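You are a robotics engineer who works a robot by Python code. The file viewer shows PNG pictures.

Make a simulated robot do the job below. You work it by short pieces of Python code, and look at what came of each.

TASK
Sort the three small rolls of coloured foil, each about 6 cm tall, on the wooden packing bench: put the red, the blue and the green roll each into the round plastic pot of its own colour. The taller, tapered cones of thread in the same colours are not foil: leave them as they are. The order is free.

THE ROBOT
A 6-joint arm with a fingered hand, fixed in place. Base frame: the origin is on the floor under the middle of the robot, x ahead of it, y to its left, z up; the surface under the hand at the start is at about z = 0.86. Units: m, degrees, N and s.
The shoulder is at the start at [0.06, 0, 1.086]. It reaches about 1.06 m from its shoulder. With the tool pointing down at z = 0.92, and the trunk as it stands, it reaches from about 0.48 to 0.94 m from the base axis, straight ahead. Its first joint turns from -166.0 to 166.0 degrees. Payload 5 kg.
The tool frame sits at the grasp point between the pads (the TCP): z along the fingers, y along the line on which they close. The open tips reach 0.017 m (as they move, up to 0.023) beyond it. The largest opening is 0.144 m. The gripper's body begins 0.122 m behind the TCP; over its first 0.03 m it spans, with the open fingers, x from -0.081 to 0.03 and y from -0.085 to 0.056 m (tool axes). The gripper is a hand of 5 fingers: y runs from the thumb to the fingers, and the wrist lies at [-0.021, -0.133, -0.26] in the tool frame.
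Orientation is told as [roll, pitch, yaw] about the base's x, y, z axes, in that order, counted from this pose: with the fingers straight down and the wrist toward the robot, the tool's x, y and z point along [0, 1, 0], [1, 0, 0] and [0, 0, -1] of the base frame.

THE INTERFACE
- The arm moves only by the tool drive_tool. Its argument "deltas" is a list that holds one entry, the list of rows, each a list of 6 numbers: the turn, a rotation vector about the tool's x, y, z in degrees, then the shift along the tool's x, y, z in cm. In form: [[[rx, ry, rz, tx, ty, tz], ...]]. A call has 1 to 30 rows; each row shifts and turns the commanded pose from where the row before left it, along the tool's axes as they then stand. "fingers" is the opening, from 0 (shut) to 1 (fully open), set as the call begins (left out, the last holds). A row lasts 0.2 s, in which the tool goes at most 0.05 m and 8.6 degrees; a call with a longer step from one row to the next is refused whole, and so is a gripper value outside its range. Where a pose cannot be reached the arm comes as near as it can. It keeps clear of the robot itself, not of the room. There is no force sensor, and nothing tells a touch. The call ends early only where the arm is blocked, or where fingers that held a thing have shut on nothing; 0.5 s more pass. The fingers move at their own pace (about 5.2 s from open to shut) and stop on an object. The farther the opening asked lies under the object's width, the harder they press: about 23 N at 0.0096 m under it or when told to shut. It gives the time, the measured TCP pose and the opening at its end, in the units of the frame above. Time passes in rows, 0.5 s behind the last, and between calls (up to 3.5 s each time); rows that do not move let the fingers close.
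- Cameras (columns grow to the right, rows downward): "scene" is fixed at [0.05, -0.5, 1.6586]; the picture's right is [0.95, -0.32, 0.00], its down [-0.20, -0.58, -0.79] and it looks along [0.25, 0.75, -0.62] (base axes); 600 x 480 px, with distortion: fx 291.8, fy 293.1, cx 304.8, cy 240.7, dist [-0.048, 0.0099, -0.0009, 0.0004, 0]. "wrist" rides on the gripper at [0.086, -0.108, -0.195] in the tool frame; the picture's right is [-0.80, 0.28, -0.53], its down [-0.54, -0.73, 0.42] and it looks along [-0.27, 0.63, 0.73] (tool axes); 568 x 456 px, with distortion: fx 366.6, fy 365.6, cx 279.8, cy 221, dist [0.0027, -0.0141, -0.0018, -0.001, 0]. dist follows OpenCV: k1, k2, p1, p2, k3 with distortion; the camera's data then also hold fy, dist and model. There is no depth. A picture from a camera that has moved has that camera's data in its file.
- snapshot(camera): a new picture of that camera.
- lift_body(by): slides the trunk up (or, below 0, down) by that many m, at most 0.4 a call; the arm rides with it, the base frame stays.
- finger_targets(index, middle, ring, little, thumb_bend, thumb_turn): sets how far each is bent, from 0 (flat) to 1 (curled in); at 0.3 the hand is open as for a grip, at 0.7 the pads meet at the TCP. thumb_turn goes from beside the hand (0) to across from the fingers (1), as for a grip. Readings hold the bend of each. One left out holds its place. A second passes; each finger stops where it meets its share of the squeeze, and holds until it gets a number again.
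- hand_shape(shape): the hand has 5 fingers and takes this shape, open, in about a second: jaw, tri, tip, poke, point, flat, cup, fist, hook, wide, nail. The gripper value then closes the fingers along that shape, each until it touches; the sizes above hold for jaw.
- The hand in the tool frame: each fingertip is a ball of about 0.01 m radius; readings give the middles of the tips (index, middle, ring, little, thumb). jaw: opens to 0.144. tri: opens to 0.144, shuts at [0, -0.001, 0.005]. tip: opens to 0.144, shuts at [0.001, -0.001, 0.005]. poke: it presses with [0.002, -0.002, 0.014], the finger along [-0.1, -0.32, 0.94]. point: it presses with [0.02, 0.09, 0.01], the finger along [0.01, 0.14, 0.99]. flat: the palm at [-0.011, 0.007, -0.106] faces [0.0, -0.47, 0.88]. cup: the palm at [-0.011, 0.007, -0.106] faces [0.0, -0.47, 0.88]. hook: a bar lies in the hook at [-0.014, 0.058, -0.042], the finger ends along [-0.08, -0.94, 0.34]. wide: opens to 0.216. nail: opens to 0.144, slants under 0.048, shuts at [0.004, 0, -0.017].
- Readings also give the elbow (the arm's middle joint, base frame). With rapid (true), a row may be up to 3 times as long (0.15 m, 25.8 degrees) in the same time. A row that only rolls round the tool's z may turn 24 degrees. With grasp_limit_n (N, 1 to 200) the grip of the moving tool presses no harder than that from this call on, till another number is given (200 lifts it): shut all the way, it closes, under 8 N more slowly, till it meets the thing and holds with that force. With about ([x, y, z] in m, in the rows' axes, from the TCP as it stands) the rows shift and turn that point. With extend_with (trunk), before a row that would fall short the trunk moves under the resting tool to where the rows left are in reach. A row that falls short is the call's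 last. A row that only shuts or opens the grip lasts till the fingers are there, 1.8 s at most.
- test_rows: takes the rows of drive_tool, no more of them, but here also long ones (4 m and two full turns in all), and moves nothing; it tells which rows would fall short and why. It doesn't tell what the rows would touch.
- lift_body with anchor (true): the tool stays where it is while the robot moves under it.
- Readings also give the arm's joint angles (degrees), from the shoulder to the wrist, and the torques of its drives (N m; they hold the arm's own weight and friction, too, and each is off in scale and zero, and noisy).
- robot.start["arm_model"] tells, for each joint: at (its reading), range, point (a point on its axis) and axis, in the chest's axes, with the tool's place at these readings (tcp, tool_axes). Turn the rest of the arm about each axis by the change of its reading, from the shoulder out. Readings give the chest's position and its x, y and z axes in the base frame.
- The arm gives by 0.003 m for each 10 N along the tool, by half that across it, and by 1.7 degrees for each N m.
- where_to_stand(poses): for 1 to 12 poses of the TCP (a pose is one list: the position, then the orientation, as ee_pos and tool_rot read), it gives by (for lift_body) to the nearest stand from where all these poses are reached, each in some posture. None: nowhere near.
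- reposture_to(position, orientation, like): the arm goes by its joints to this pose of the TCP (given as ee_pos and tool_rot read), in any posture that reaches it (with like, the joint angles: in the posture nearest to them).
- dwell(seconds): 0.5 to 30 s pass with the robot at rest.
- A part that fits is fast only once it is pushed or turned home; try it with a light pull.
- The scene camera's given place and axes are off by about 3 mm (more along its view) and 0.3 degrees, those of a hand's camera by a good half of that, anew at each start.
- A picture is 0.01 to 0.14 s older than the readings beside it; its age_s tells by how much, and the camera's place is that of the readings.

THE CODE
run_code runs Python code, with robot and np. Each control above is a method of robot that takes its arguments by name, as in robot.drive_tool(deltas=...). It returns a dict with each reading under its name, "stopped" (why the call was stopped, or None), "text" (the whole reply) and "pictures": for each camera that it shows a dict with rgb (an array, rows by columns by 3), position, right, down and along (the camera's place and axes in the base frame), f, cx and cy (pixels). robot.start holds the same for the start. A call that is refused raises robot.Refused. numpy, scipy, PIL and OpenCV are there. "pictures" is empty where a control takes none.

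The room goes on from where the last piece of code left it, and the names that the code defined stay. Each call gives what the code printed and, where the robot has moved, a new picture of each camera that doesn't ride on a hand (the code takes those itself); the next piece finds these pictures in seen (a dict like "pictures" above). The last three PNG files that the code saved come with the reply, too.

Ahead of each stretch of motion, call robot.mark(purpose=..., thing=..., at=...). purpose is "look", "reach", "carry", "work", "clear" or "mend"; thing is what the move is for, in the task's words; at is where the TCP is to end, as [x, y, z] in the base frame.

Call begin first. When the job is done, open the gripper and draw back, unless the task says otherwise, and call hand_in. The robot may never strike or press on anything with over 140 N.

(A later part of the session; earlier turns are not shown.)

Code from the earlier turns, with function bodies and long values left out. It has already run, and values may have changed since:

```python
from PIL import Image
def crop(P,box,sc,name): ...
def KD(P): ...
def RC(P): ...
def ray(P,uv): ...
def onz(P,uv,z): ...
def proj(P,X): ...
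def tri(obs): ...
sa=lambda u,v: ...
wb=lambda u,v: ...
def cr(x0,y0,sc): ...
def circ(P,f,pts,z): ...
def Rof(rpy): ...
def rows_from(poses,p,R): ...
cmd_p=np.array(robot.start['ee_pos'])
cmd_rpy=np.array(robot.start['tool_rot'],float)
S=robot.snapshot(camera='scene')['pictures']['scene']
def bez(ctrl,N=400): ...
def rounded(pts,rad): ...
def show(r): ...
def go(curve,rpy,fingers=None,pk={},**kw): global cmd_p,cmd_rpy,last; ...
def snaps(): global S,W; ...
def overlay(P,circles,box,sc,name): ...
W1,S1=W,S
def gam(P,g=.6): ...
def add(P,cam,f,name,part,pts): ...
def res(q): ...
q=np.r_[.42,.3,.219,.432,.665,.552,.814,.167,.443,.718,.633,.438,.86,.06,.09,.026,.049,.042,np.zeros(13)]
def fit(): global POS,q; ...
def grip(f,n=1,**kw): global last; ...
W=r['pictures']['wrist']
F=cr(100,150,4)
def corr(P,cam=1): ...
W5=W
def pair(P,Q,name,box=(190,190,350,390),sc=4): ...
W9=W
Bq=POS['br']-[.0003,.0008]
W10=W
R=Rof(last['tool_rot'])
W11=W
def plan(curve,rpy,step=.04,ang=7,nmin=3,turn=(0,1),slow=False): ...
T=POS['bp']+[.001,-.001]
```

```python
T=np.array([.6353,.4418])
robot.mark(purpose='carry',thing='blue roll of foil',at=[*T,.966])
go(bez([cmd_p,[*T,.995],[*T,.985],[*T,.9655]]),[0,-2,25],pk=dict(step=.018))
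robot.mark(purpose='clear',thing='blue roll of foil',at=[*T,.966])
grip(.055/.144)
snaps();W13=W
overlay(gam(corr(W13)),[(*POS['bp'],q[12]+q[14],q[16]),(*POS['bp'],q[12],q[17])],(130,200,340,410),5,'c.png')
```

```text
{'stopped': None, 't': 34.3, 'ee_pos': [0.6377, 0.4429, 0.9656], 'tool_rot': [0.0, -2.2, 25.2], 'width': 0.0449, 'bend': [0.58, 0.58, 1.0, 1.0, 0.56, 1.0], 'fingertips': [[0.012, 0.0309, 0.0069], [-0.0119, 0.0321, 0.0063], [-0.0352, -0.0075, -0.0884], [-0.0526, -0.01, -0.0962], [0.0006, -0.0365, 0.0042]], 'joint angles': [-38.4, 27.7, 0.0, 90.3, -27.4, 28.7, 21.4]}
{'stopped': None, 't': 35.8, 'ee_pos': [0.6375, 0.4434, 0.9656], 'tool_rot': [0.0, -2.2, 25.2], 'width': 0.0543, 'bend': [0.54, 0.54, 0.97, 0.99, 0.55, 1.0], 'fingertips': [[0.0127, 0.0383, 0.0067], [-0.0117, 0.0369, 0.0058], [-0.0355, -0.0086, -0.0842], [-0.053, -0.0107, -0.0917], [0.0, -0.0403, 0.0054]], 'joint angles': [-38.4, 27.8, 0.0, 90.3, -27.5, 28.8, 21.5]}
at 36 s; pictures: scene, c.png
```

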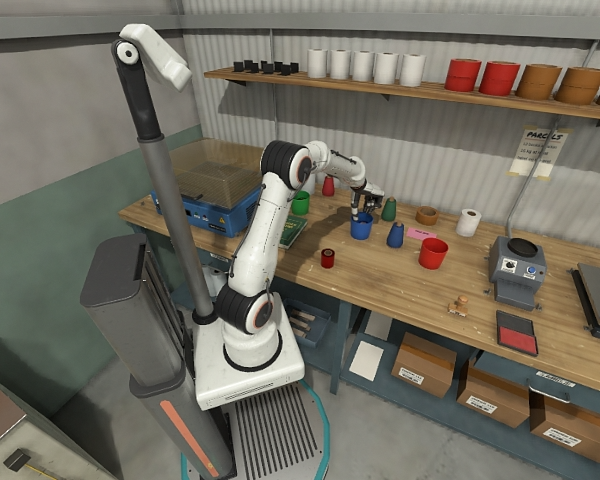

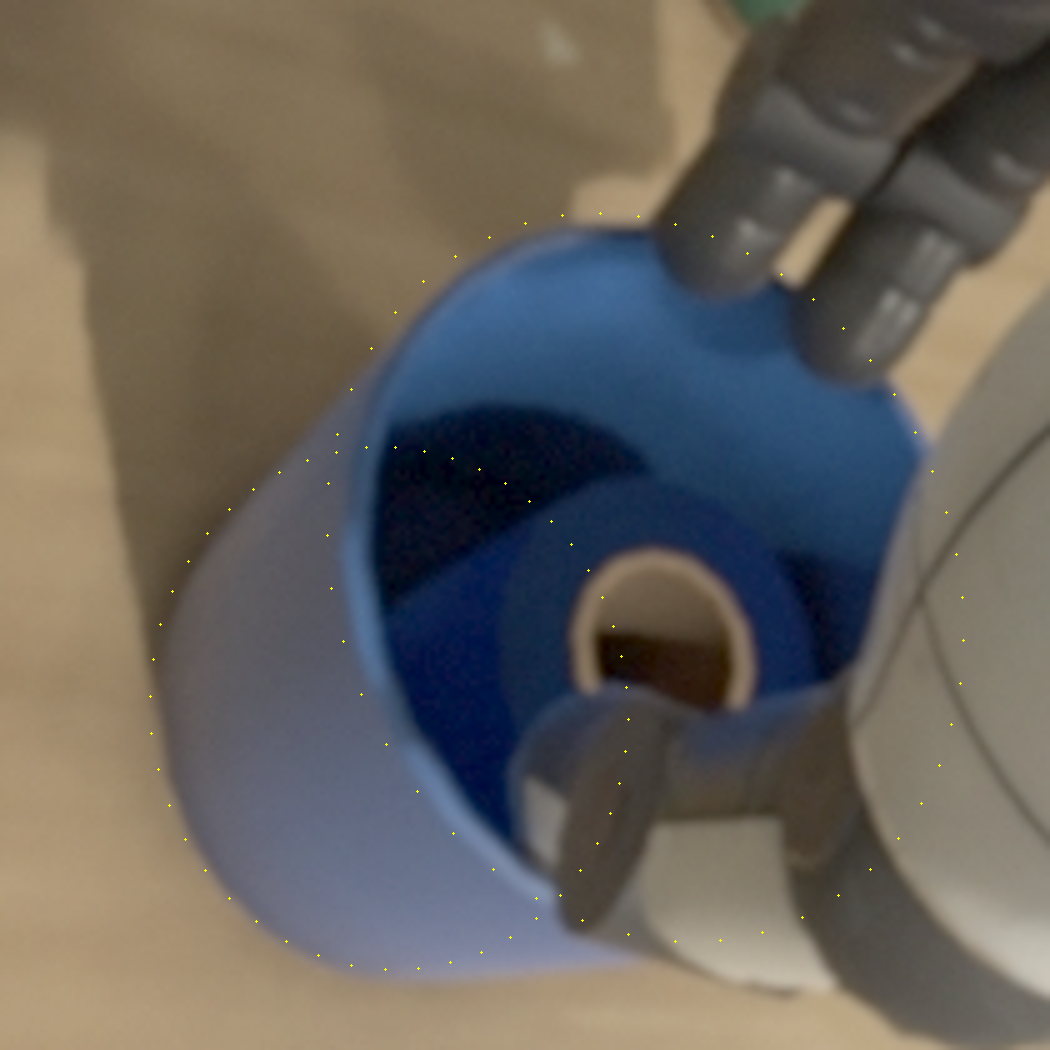

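```python
Rq=POS['rr']-[.0006,.0002]
robot.mark(purpose='reach',thing='red roll of foil',at=[*Rq,.901])
go(rounded([cmd_p,[*T,1.015],[*Rq,1.005],[*Rq,.901]],[(.035,.06),(.07,.045)]),[0,-2,8],fingers=.52,pk=dict(step=.036,turn=(.08,.72)))
snaps();W14=W;overlay(gam(corr(W)),[(*POS['rr'],.918,.026)],(100,150,400,450),4,'b.png')
```

```text
{'stopped': None, 't': 39.6, 'ee_pos': [0.4171, 0.2998, 0.9005], 'tool_rot': [0.3, -2.1, 8.2], 'width': 0.0753, 'bend': [0.49, 0.49, 0.95, 0.96, 0.49, 1.0], 'fingertips': [[0.0121, 0.0482, 0.0052], [-0.0119, 0.047, 0.005], [-0.0349, -0.0099, -0.0786], [-0.0524, -0.0116, -0.0883], [-0.0006, -0.0489, 0.0031]], 'joint angles': [-49.6, -0.2, 0.0, 139.2, -77.9, 30.4, 95.0]}
at 40 s; pictures: scene, b.png
```

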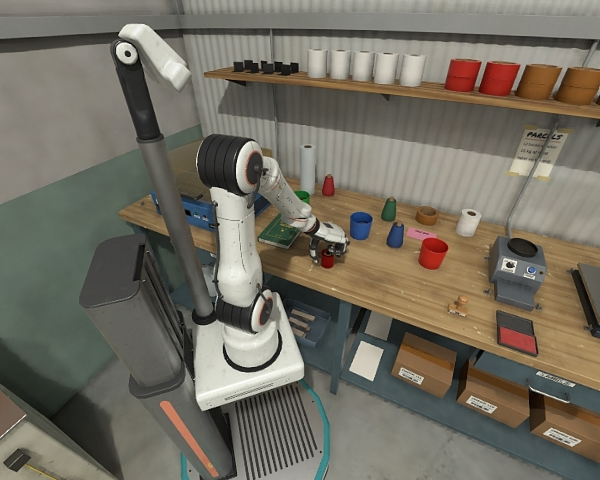

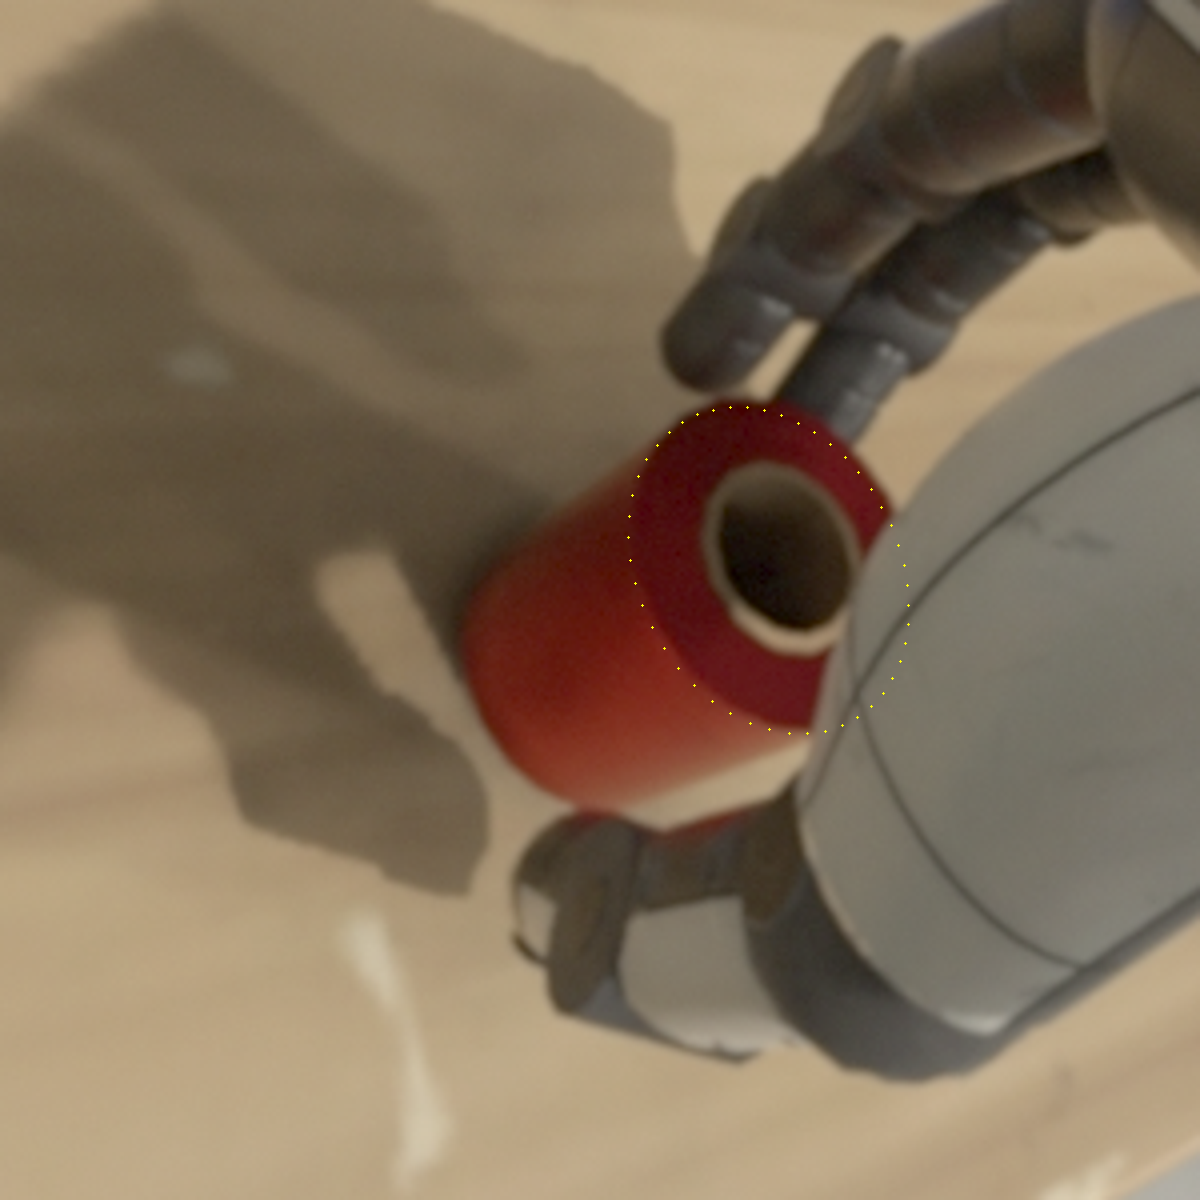

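```python
grip(.043/.144)
snaps();W15=W;pair(W11,W15,'a.png')
```

```text
{'stopped': None, 't': 41.1, 'ee_pos': [0.4172, 0.2998, 0.9009], 'tool_rot': [0.3, -2.1, 8.1], 'width': 0.0454, 'bend': [0.58, 0.58, 0.99, 1.0, 0.57, 1.0], 'fingertips': [[0.012, 0.0307, 0.0064], [-0.0122, 0.0316, 0.0048], [-0.0348, -0.0095, -0.0868], [-0.0503, -0.0093, -0.0947], [0.0, -0.0344, 0.0042]], 'joint angles': [-49.6, -0.3, 0.0, 139.2, -77.9, 30.5, 94.9]}
at 41 s; pictures: scene, a.png
```

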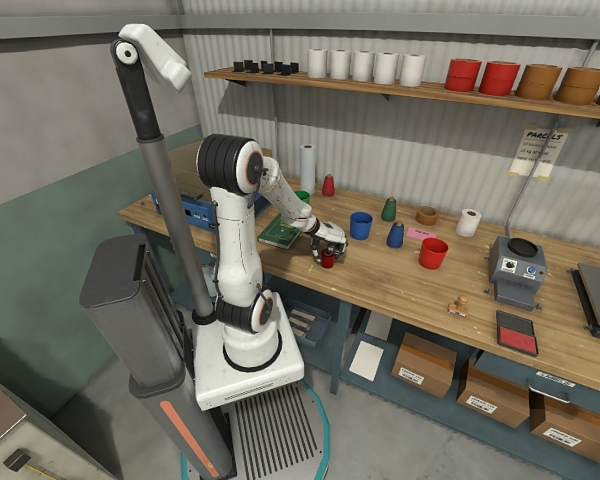

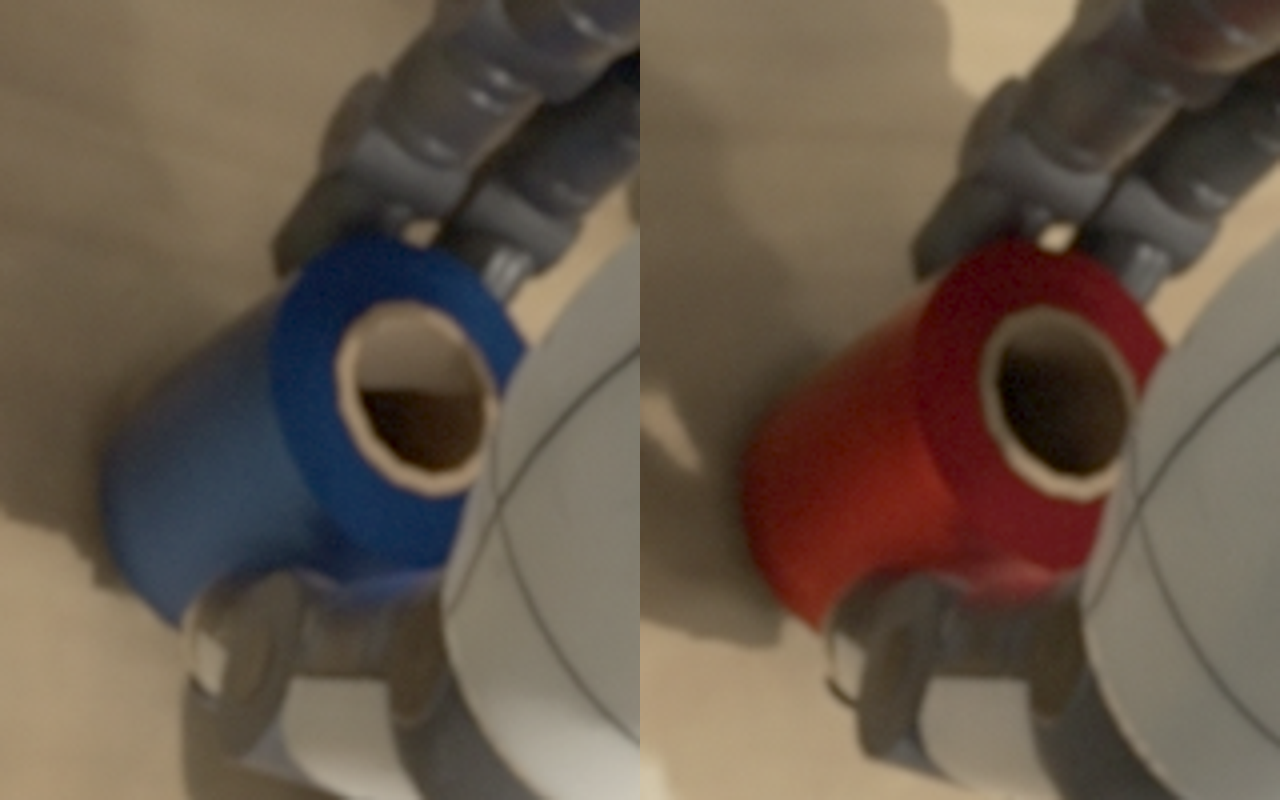

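```python
T=POS['rp'].copy()
robot.mark(purpose='carry',thing='red roll of foil',at=[*T,.966])
cv=bez([cmd_p,[*Rq,.975],[.47,.275,1.02],[.68,.195,1.035],[*T,1.035],[*T,1.006]])
go(cv,[0,-2,8],pk=dict(step=.03,slow=True))
snaps();W16=W;overlay(gam(corr(W)),[(*POS['rp'],.9495,.0495),(*POS['rp'],.8595,.0435)],(100,150,400,430),4,'b.png')
```

```text
{'stopped': None, 't': 47.0, 'ee_pos': [0.8152, 0.1713, 1.0072], 'tool_rot': [0.4, -2.1, 8.1], 'width': 0.0464, 'bend': [0.58, 0.58, 1.0, 1.0, 0.56, 1.0], 'fingertips': [[0.0113, 0.0313, 0.0051], [-0.0133, 0.0324, 0.0047], [-0.0357, -0.0061, -0.0935], [-0.0524, -0.008, -0.0996], [0.0001, -0.0369, 0.0035]], 'joint angles': [-11.7, 33.3, 0.0, 75.8, -13.5, 36.8, -3.0]}
at 47 s; pictures: scene, b.png
```

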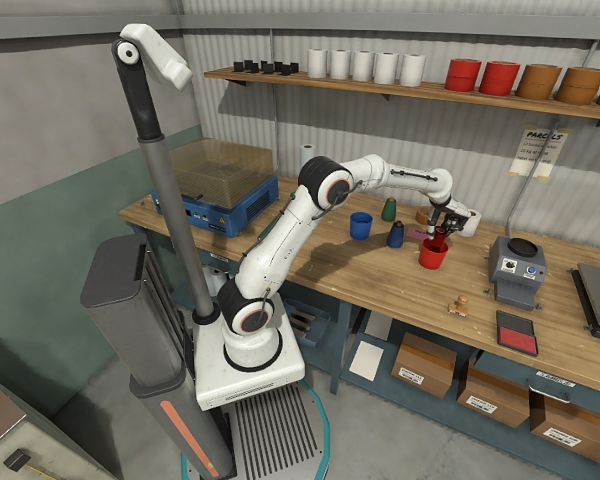

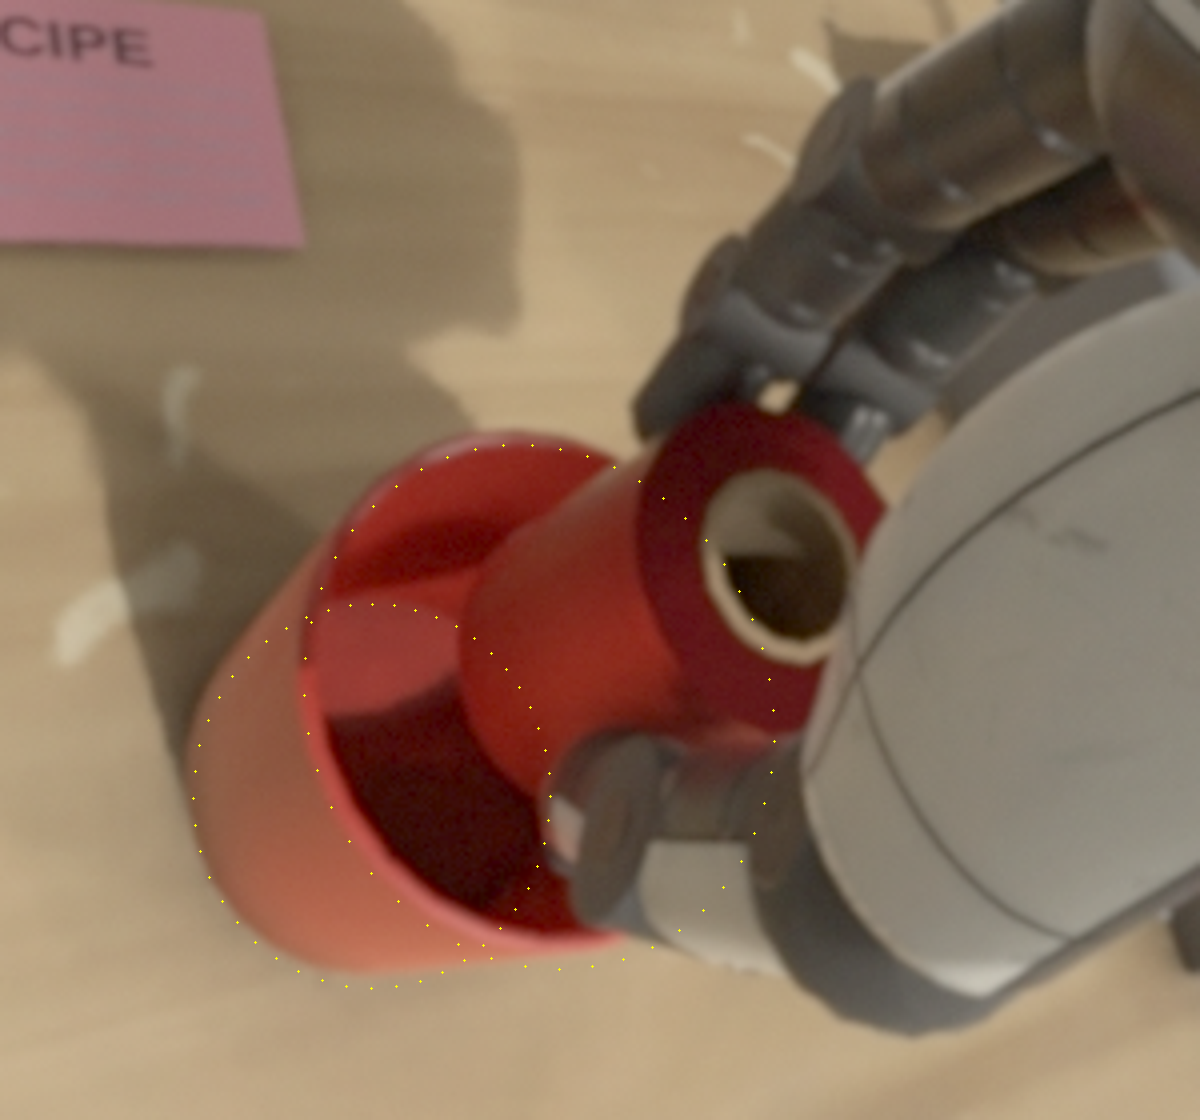

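```python
c,e=circ(corr(W16),F,[(610,455),(515,428),(430,447),(360,502),(312,590),(299,680),(325,790),(380,872),(450,928),(550,952),(620,940)],.9495);print(c,e)
assert np.linalg.norm(c[:2]-POS['rp'])<.007
RP=c[:2];T=RP+[.001,-.001]
robot.mark(purpose='carry',thing='red roll of foil',at=[*T,.9655])
go(bez([cmd_p,[*T,.995],[*T,.985],[*T,.9655]]),[0,-2,8],pk=dict(step=.018))
robot.mark(purpose='clear',thing='red roll of foil',at=[*T,.9655])
grip(.055/.144)
snaps();W17=W
overlay(gam(corr(W17)),[(*RP,q[12]+q[14],q[16]),(*RP,q[12],q[17])],(130,200,340,410),5,'c.png')
```

```text
[0.8176 0.1719 0.0497] 0.0006
{'stopped': None, 't': 48.1, 'ee_pos': [0.8193, 0.1716, 0.9652], 'tool_rot': [0.2, -2.1, 8.1], 'width': 0.0466, 'bend': [0.58, 0.58, 1.0, 1.0, 0.56, 1.0], 'fingertips': [[0.0113, 0.0313, 0.0051], [-0.0133, 0.0324, 0.0047], [-0.0357, -0.0061, -0.0935], [-0.0524, -0.008, -0.0996], [0.0001, -0.0369, 0.0035]], 'joint angles': [-11.7, 36.0, 0.0, 77.5, -12.7, 31.8, -1.0]}
{'stopped': None, 't': 49.4, 'ee_pos': [0.8194, 0.1716, 0.9657], 'tool_rot': [0.2, -2.3, 8.0], 'width': 0.0553, 'bend': [0.55, 0.55, 0.97, 0.98, 0.54, 1.0], 'fingertips': [[0.0132, 0.0371, 0.0044], [-0.0133, 0.038, 0.0063], [-0.0348, -0.0103, -0.0838], [-0.0521, -0.0106, -0.0917], [0.0002, -0.0387, 0.0036]], 'joint angles': [-11.7, 35.9, 0.0, 77.5, -12.7, 31.8, -1.0]}
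at 49 s; pictures: scene, c.png
```

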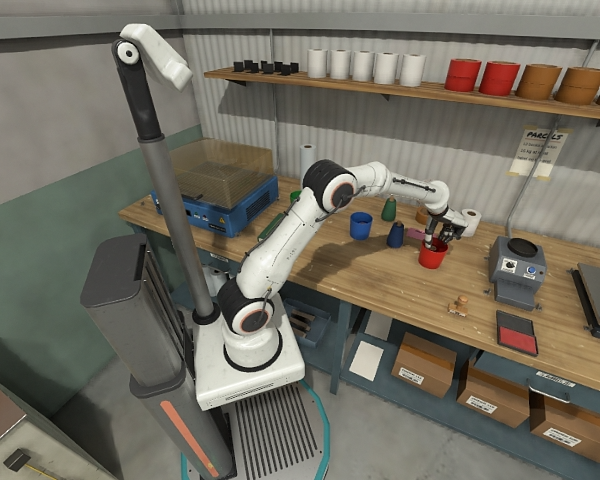

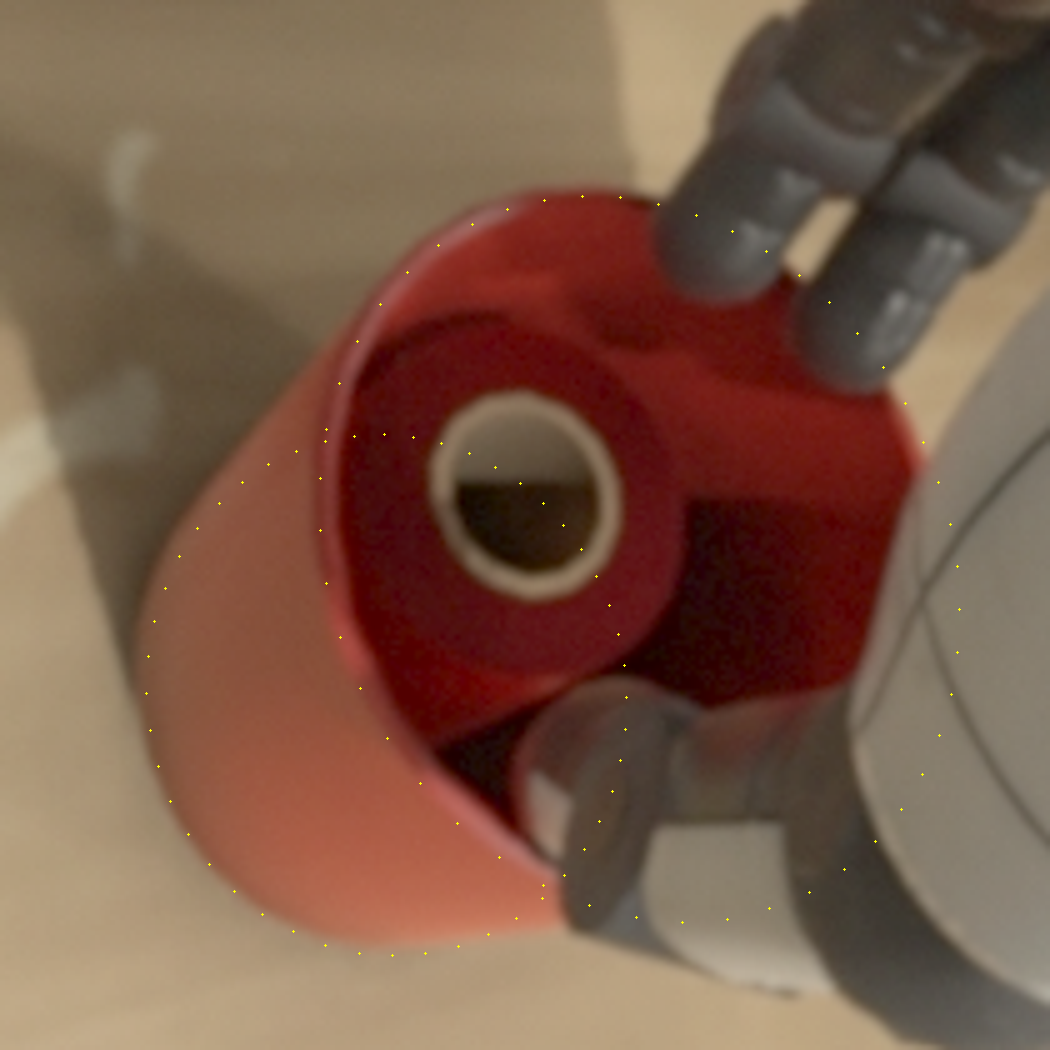

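```python
E=[.74,.15,1.13]
robot.mark(purpose='clear',thing='red roll of foil',at=E)
go(bez([cmd_p,[*T,1.05],[*T,1.09],E]),[0,-2,8],fingers=1,pk=dict(step=.026))
snaps();W18=W;crop(gam(W,.7),(0,0,568,456),2,'b.png')
ims=[np.array(Image.fromarray(np.asarray(X['rgb']).astype('uint8')).crop((240,135,560,295)).resize((1280,640),Image.BICUBIC)) for X in(S1,S)]
Image.fromarray(np.vstack(ims)).save('a.png')
```

```text
{'stopped': None, 't': 52.0, 'ee_pos': [0.7405, 0.1495, 1.1292], 'tool_rot': [0.3, -2.4, 8.0], 'width': 0.1366, 'bend': [0.32, 0.3, 0.95, 0.96, 0.34, 0.97], 'fingertips': [[0.0112, 0.077, 0.0067], [-0.0121, 0.0825, 0.005], [-0.0346, -0.0098, -0.0788], [-0.0516, -0.0119, -0.0875], [0.0004, -0.0826, 0.0032]], 'joint angles': [-11.2, 16.6, 0.0, 82.8, -15.3, 48.0, -7.9]}
at 53 s; pictures: scene, b.png, a.png
```

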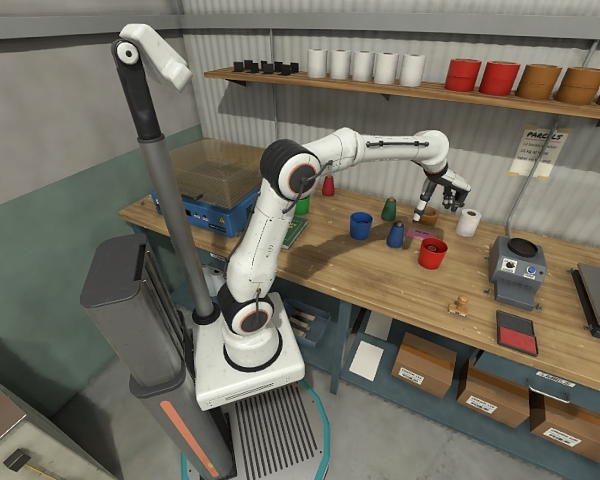

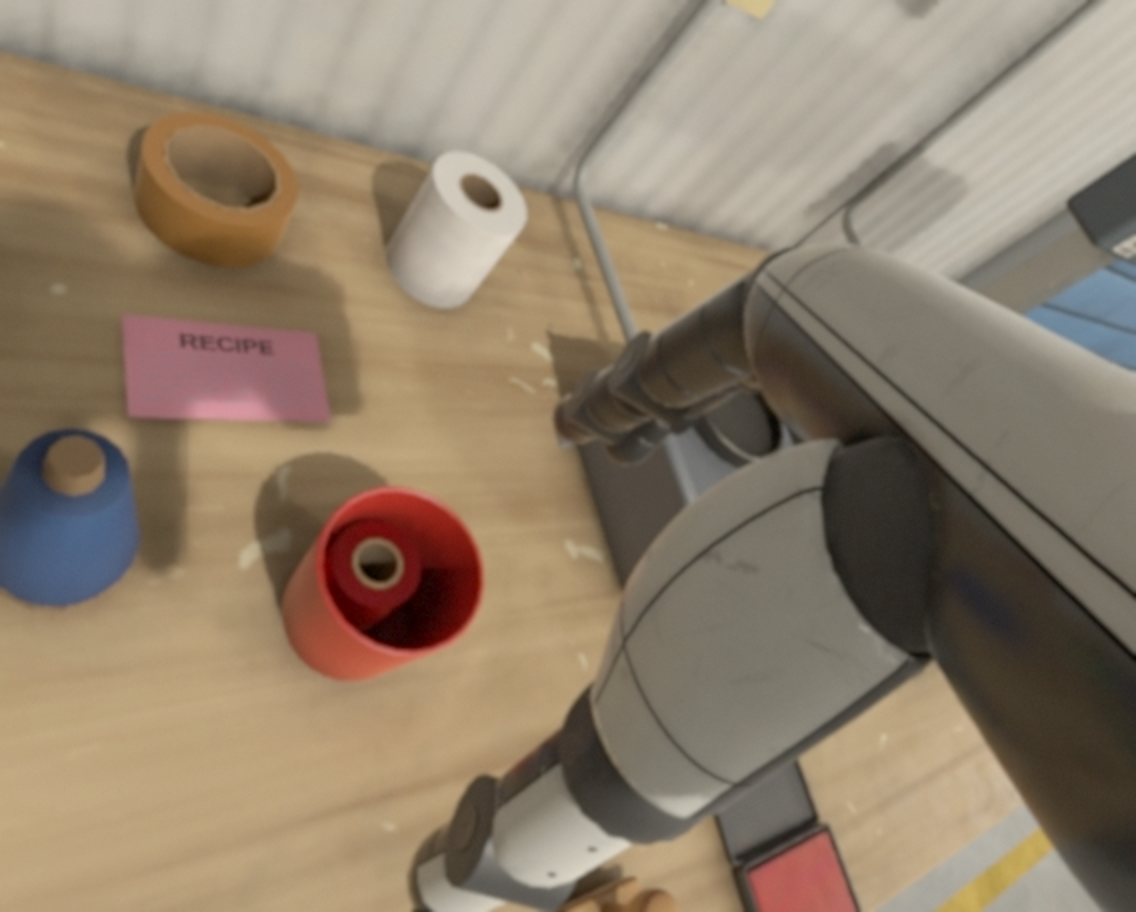

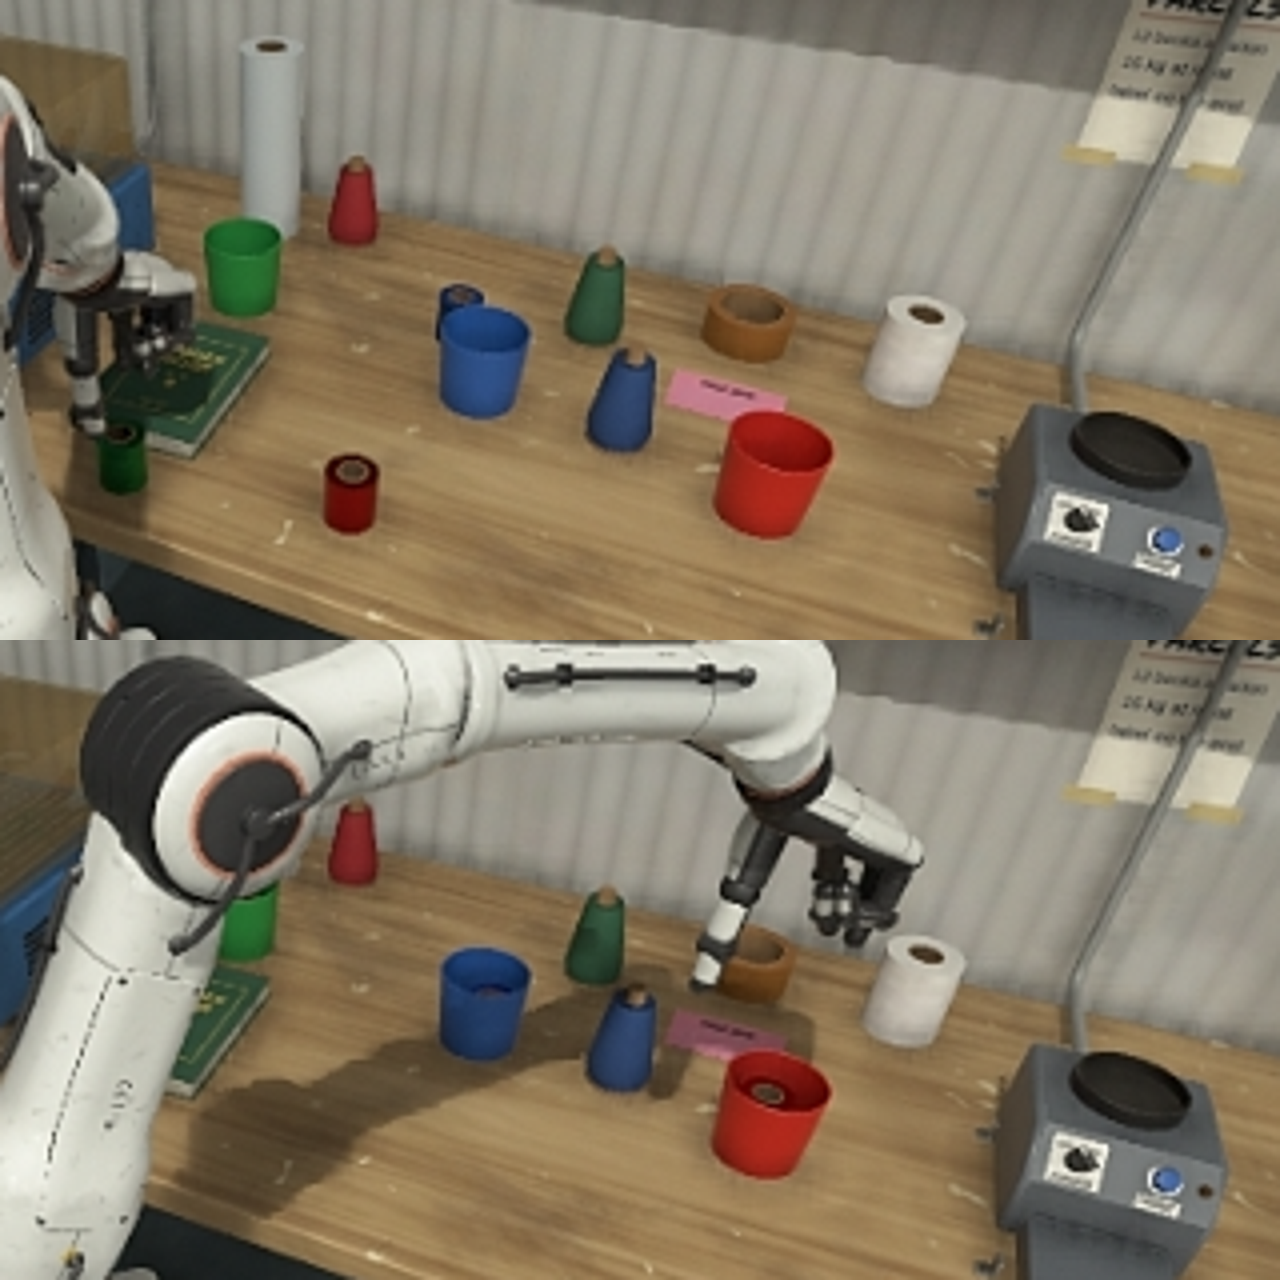

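```python
H=cr(240,135,4)
print('red roll top',tri([(corr(W18),wb(378,563)),(corr(W17),cr(130,200,5)(526,495)),(corr(S,0),H(767,1093-640))]),'pot',RP)
print('blue roll top',tri([(corr(W13),cr(130,200,5)(662,648)),(corr(S,0),H(490,993-640))]))
print('green pot after release',circ(corr(W9),cr(130,200,5),[(600,211),(490,247),(400,340),(361,480),(380,640),(450,780),(935,425)],.9495),POS['gp'])
ims=[np.array(Image.fromarray(np.asarray(X['rgb']).astype('uint8')).crop((280,180,325,225)).resize((585,585),Image.BICUBIC)) for X in(S1,S)]
Image.fromarray(np.hstack(ims)).save('a.png')
```

```text
red roll top (array([0.8215, 0.1842, 0.9212]), [0.0017, 0.0025, 0.0013]) pot [0.8176 0.1719]
blue roll top (array([0.6368, 0.4279, 0.9254]), [0.001, 0.001])
green pot after release (array([0.4464, 0.7213, 0.0488]), np.float64(0.0003)) [0.44523307 0.72497119]
at 53 s; pictures: a.png
```

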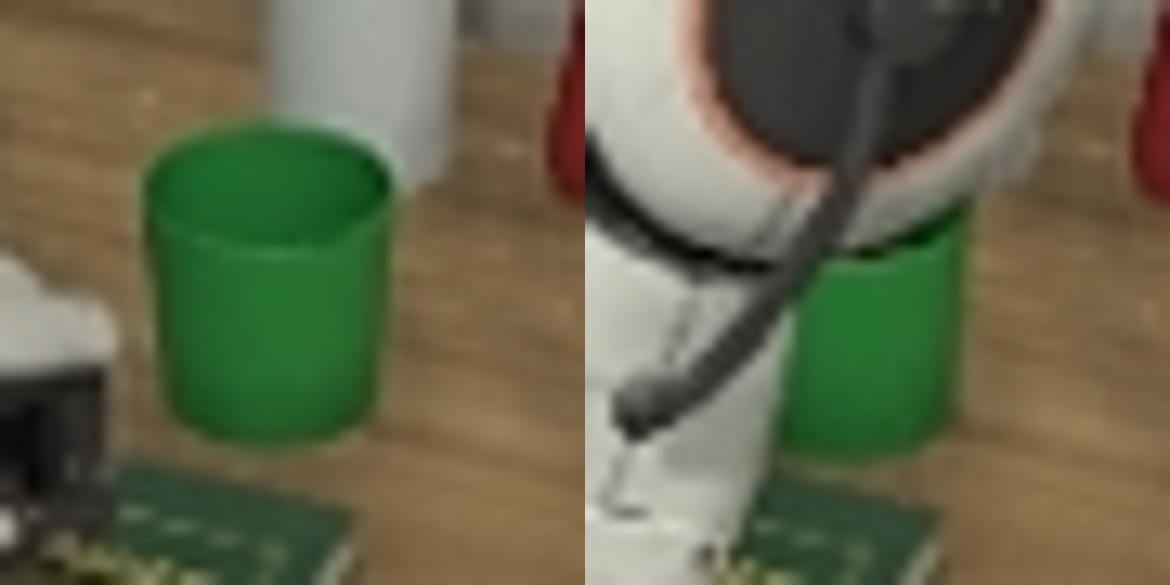

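Request:
hand_in()

```text
Handed in.
```

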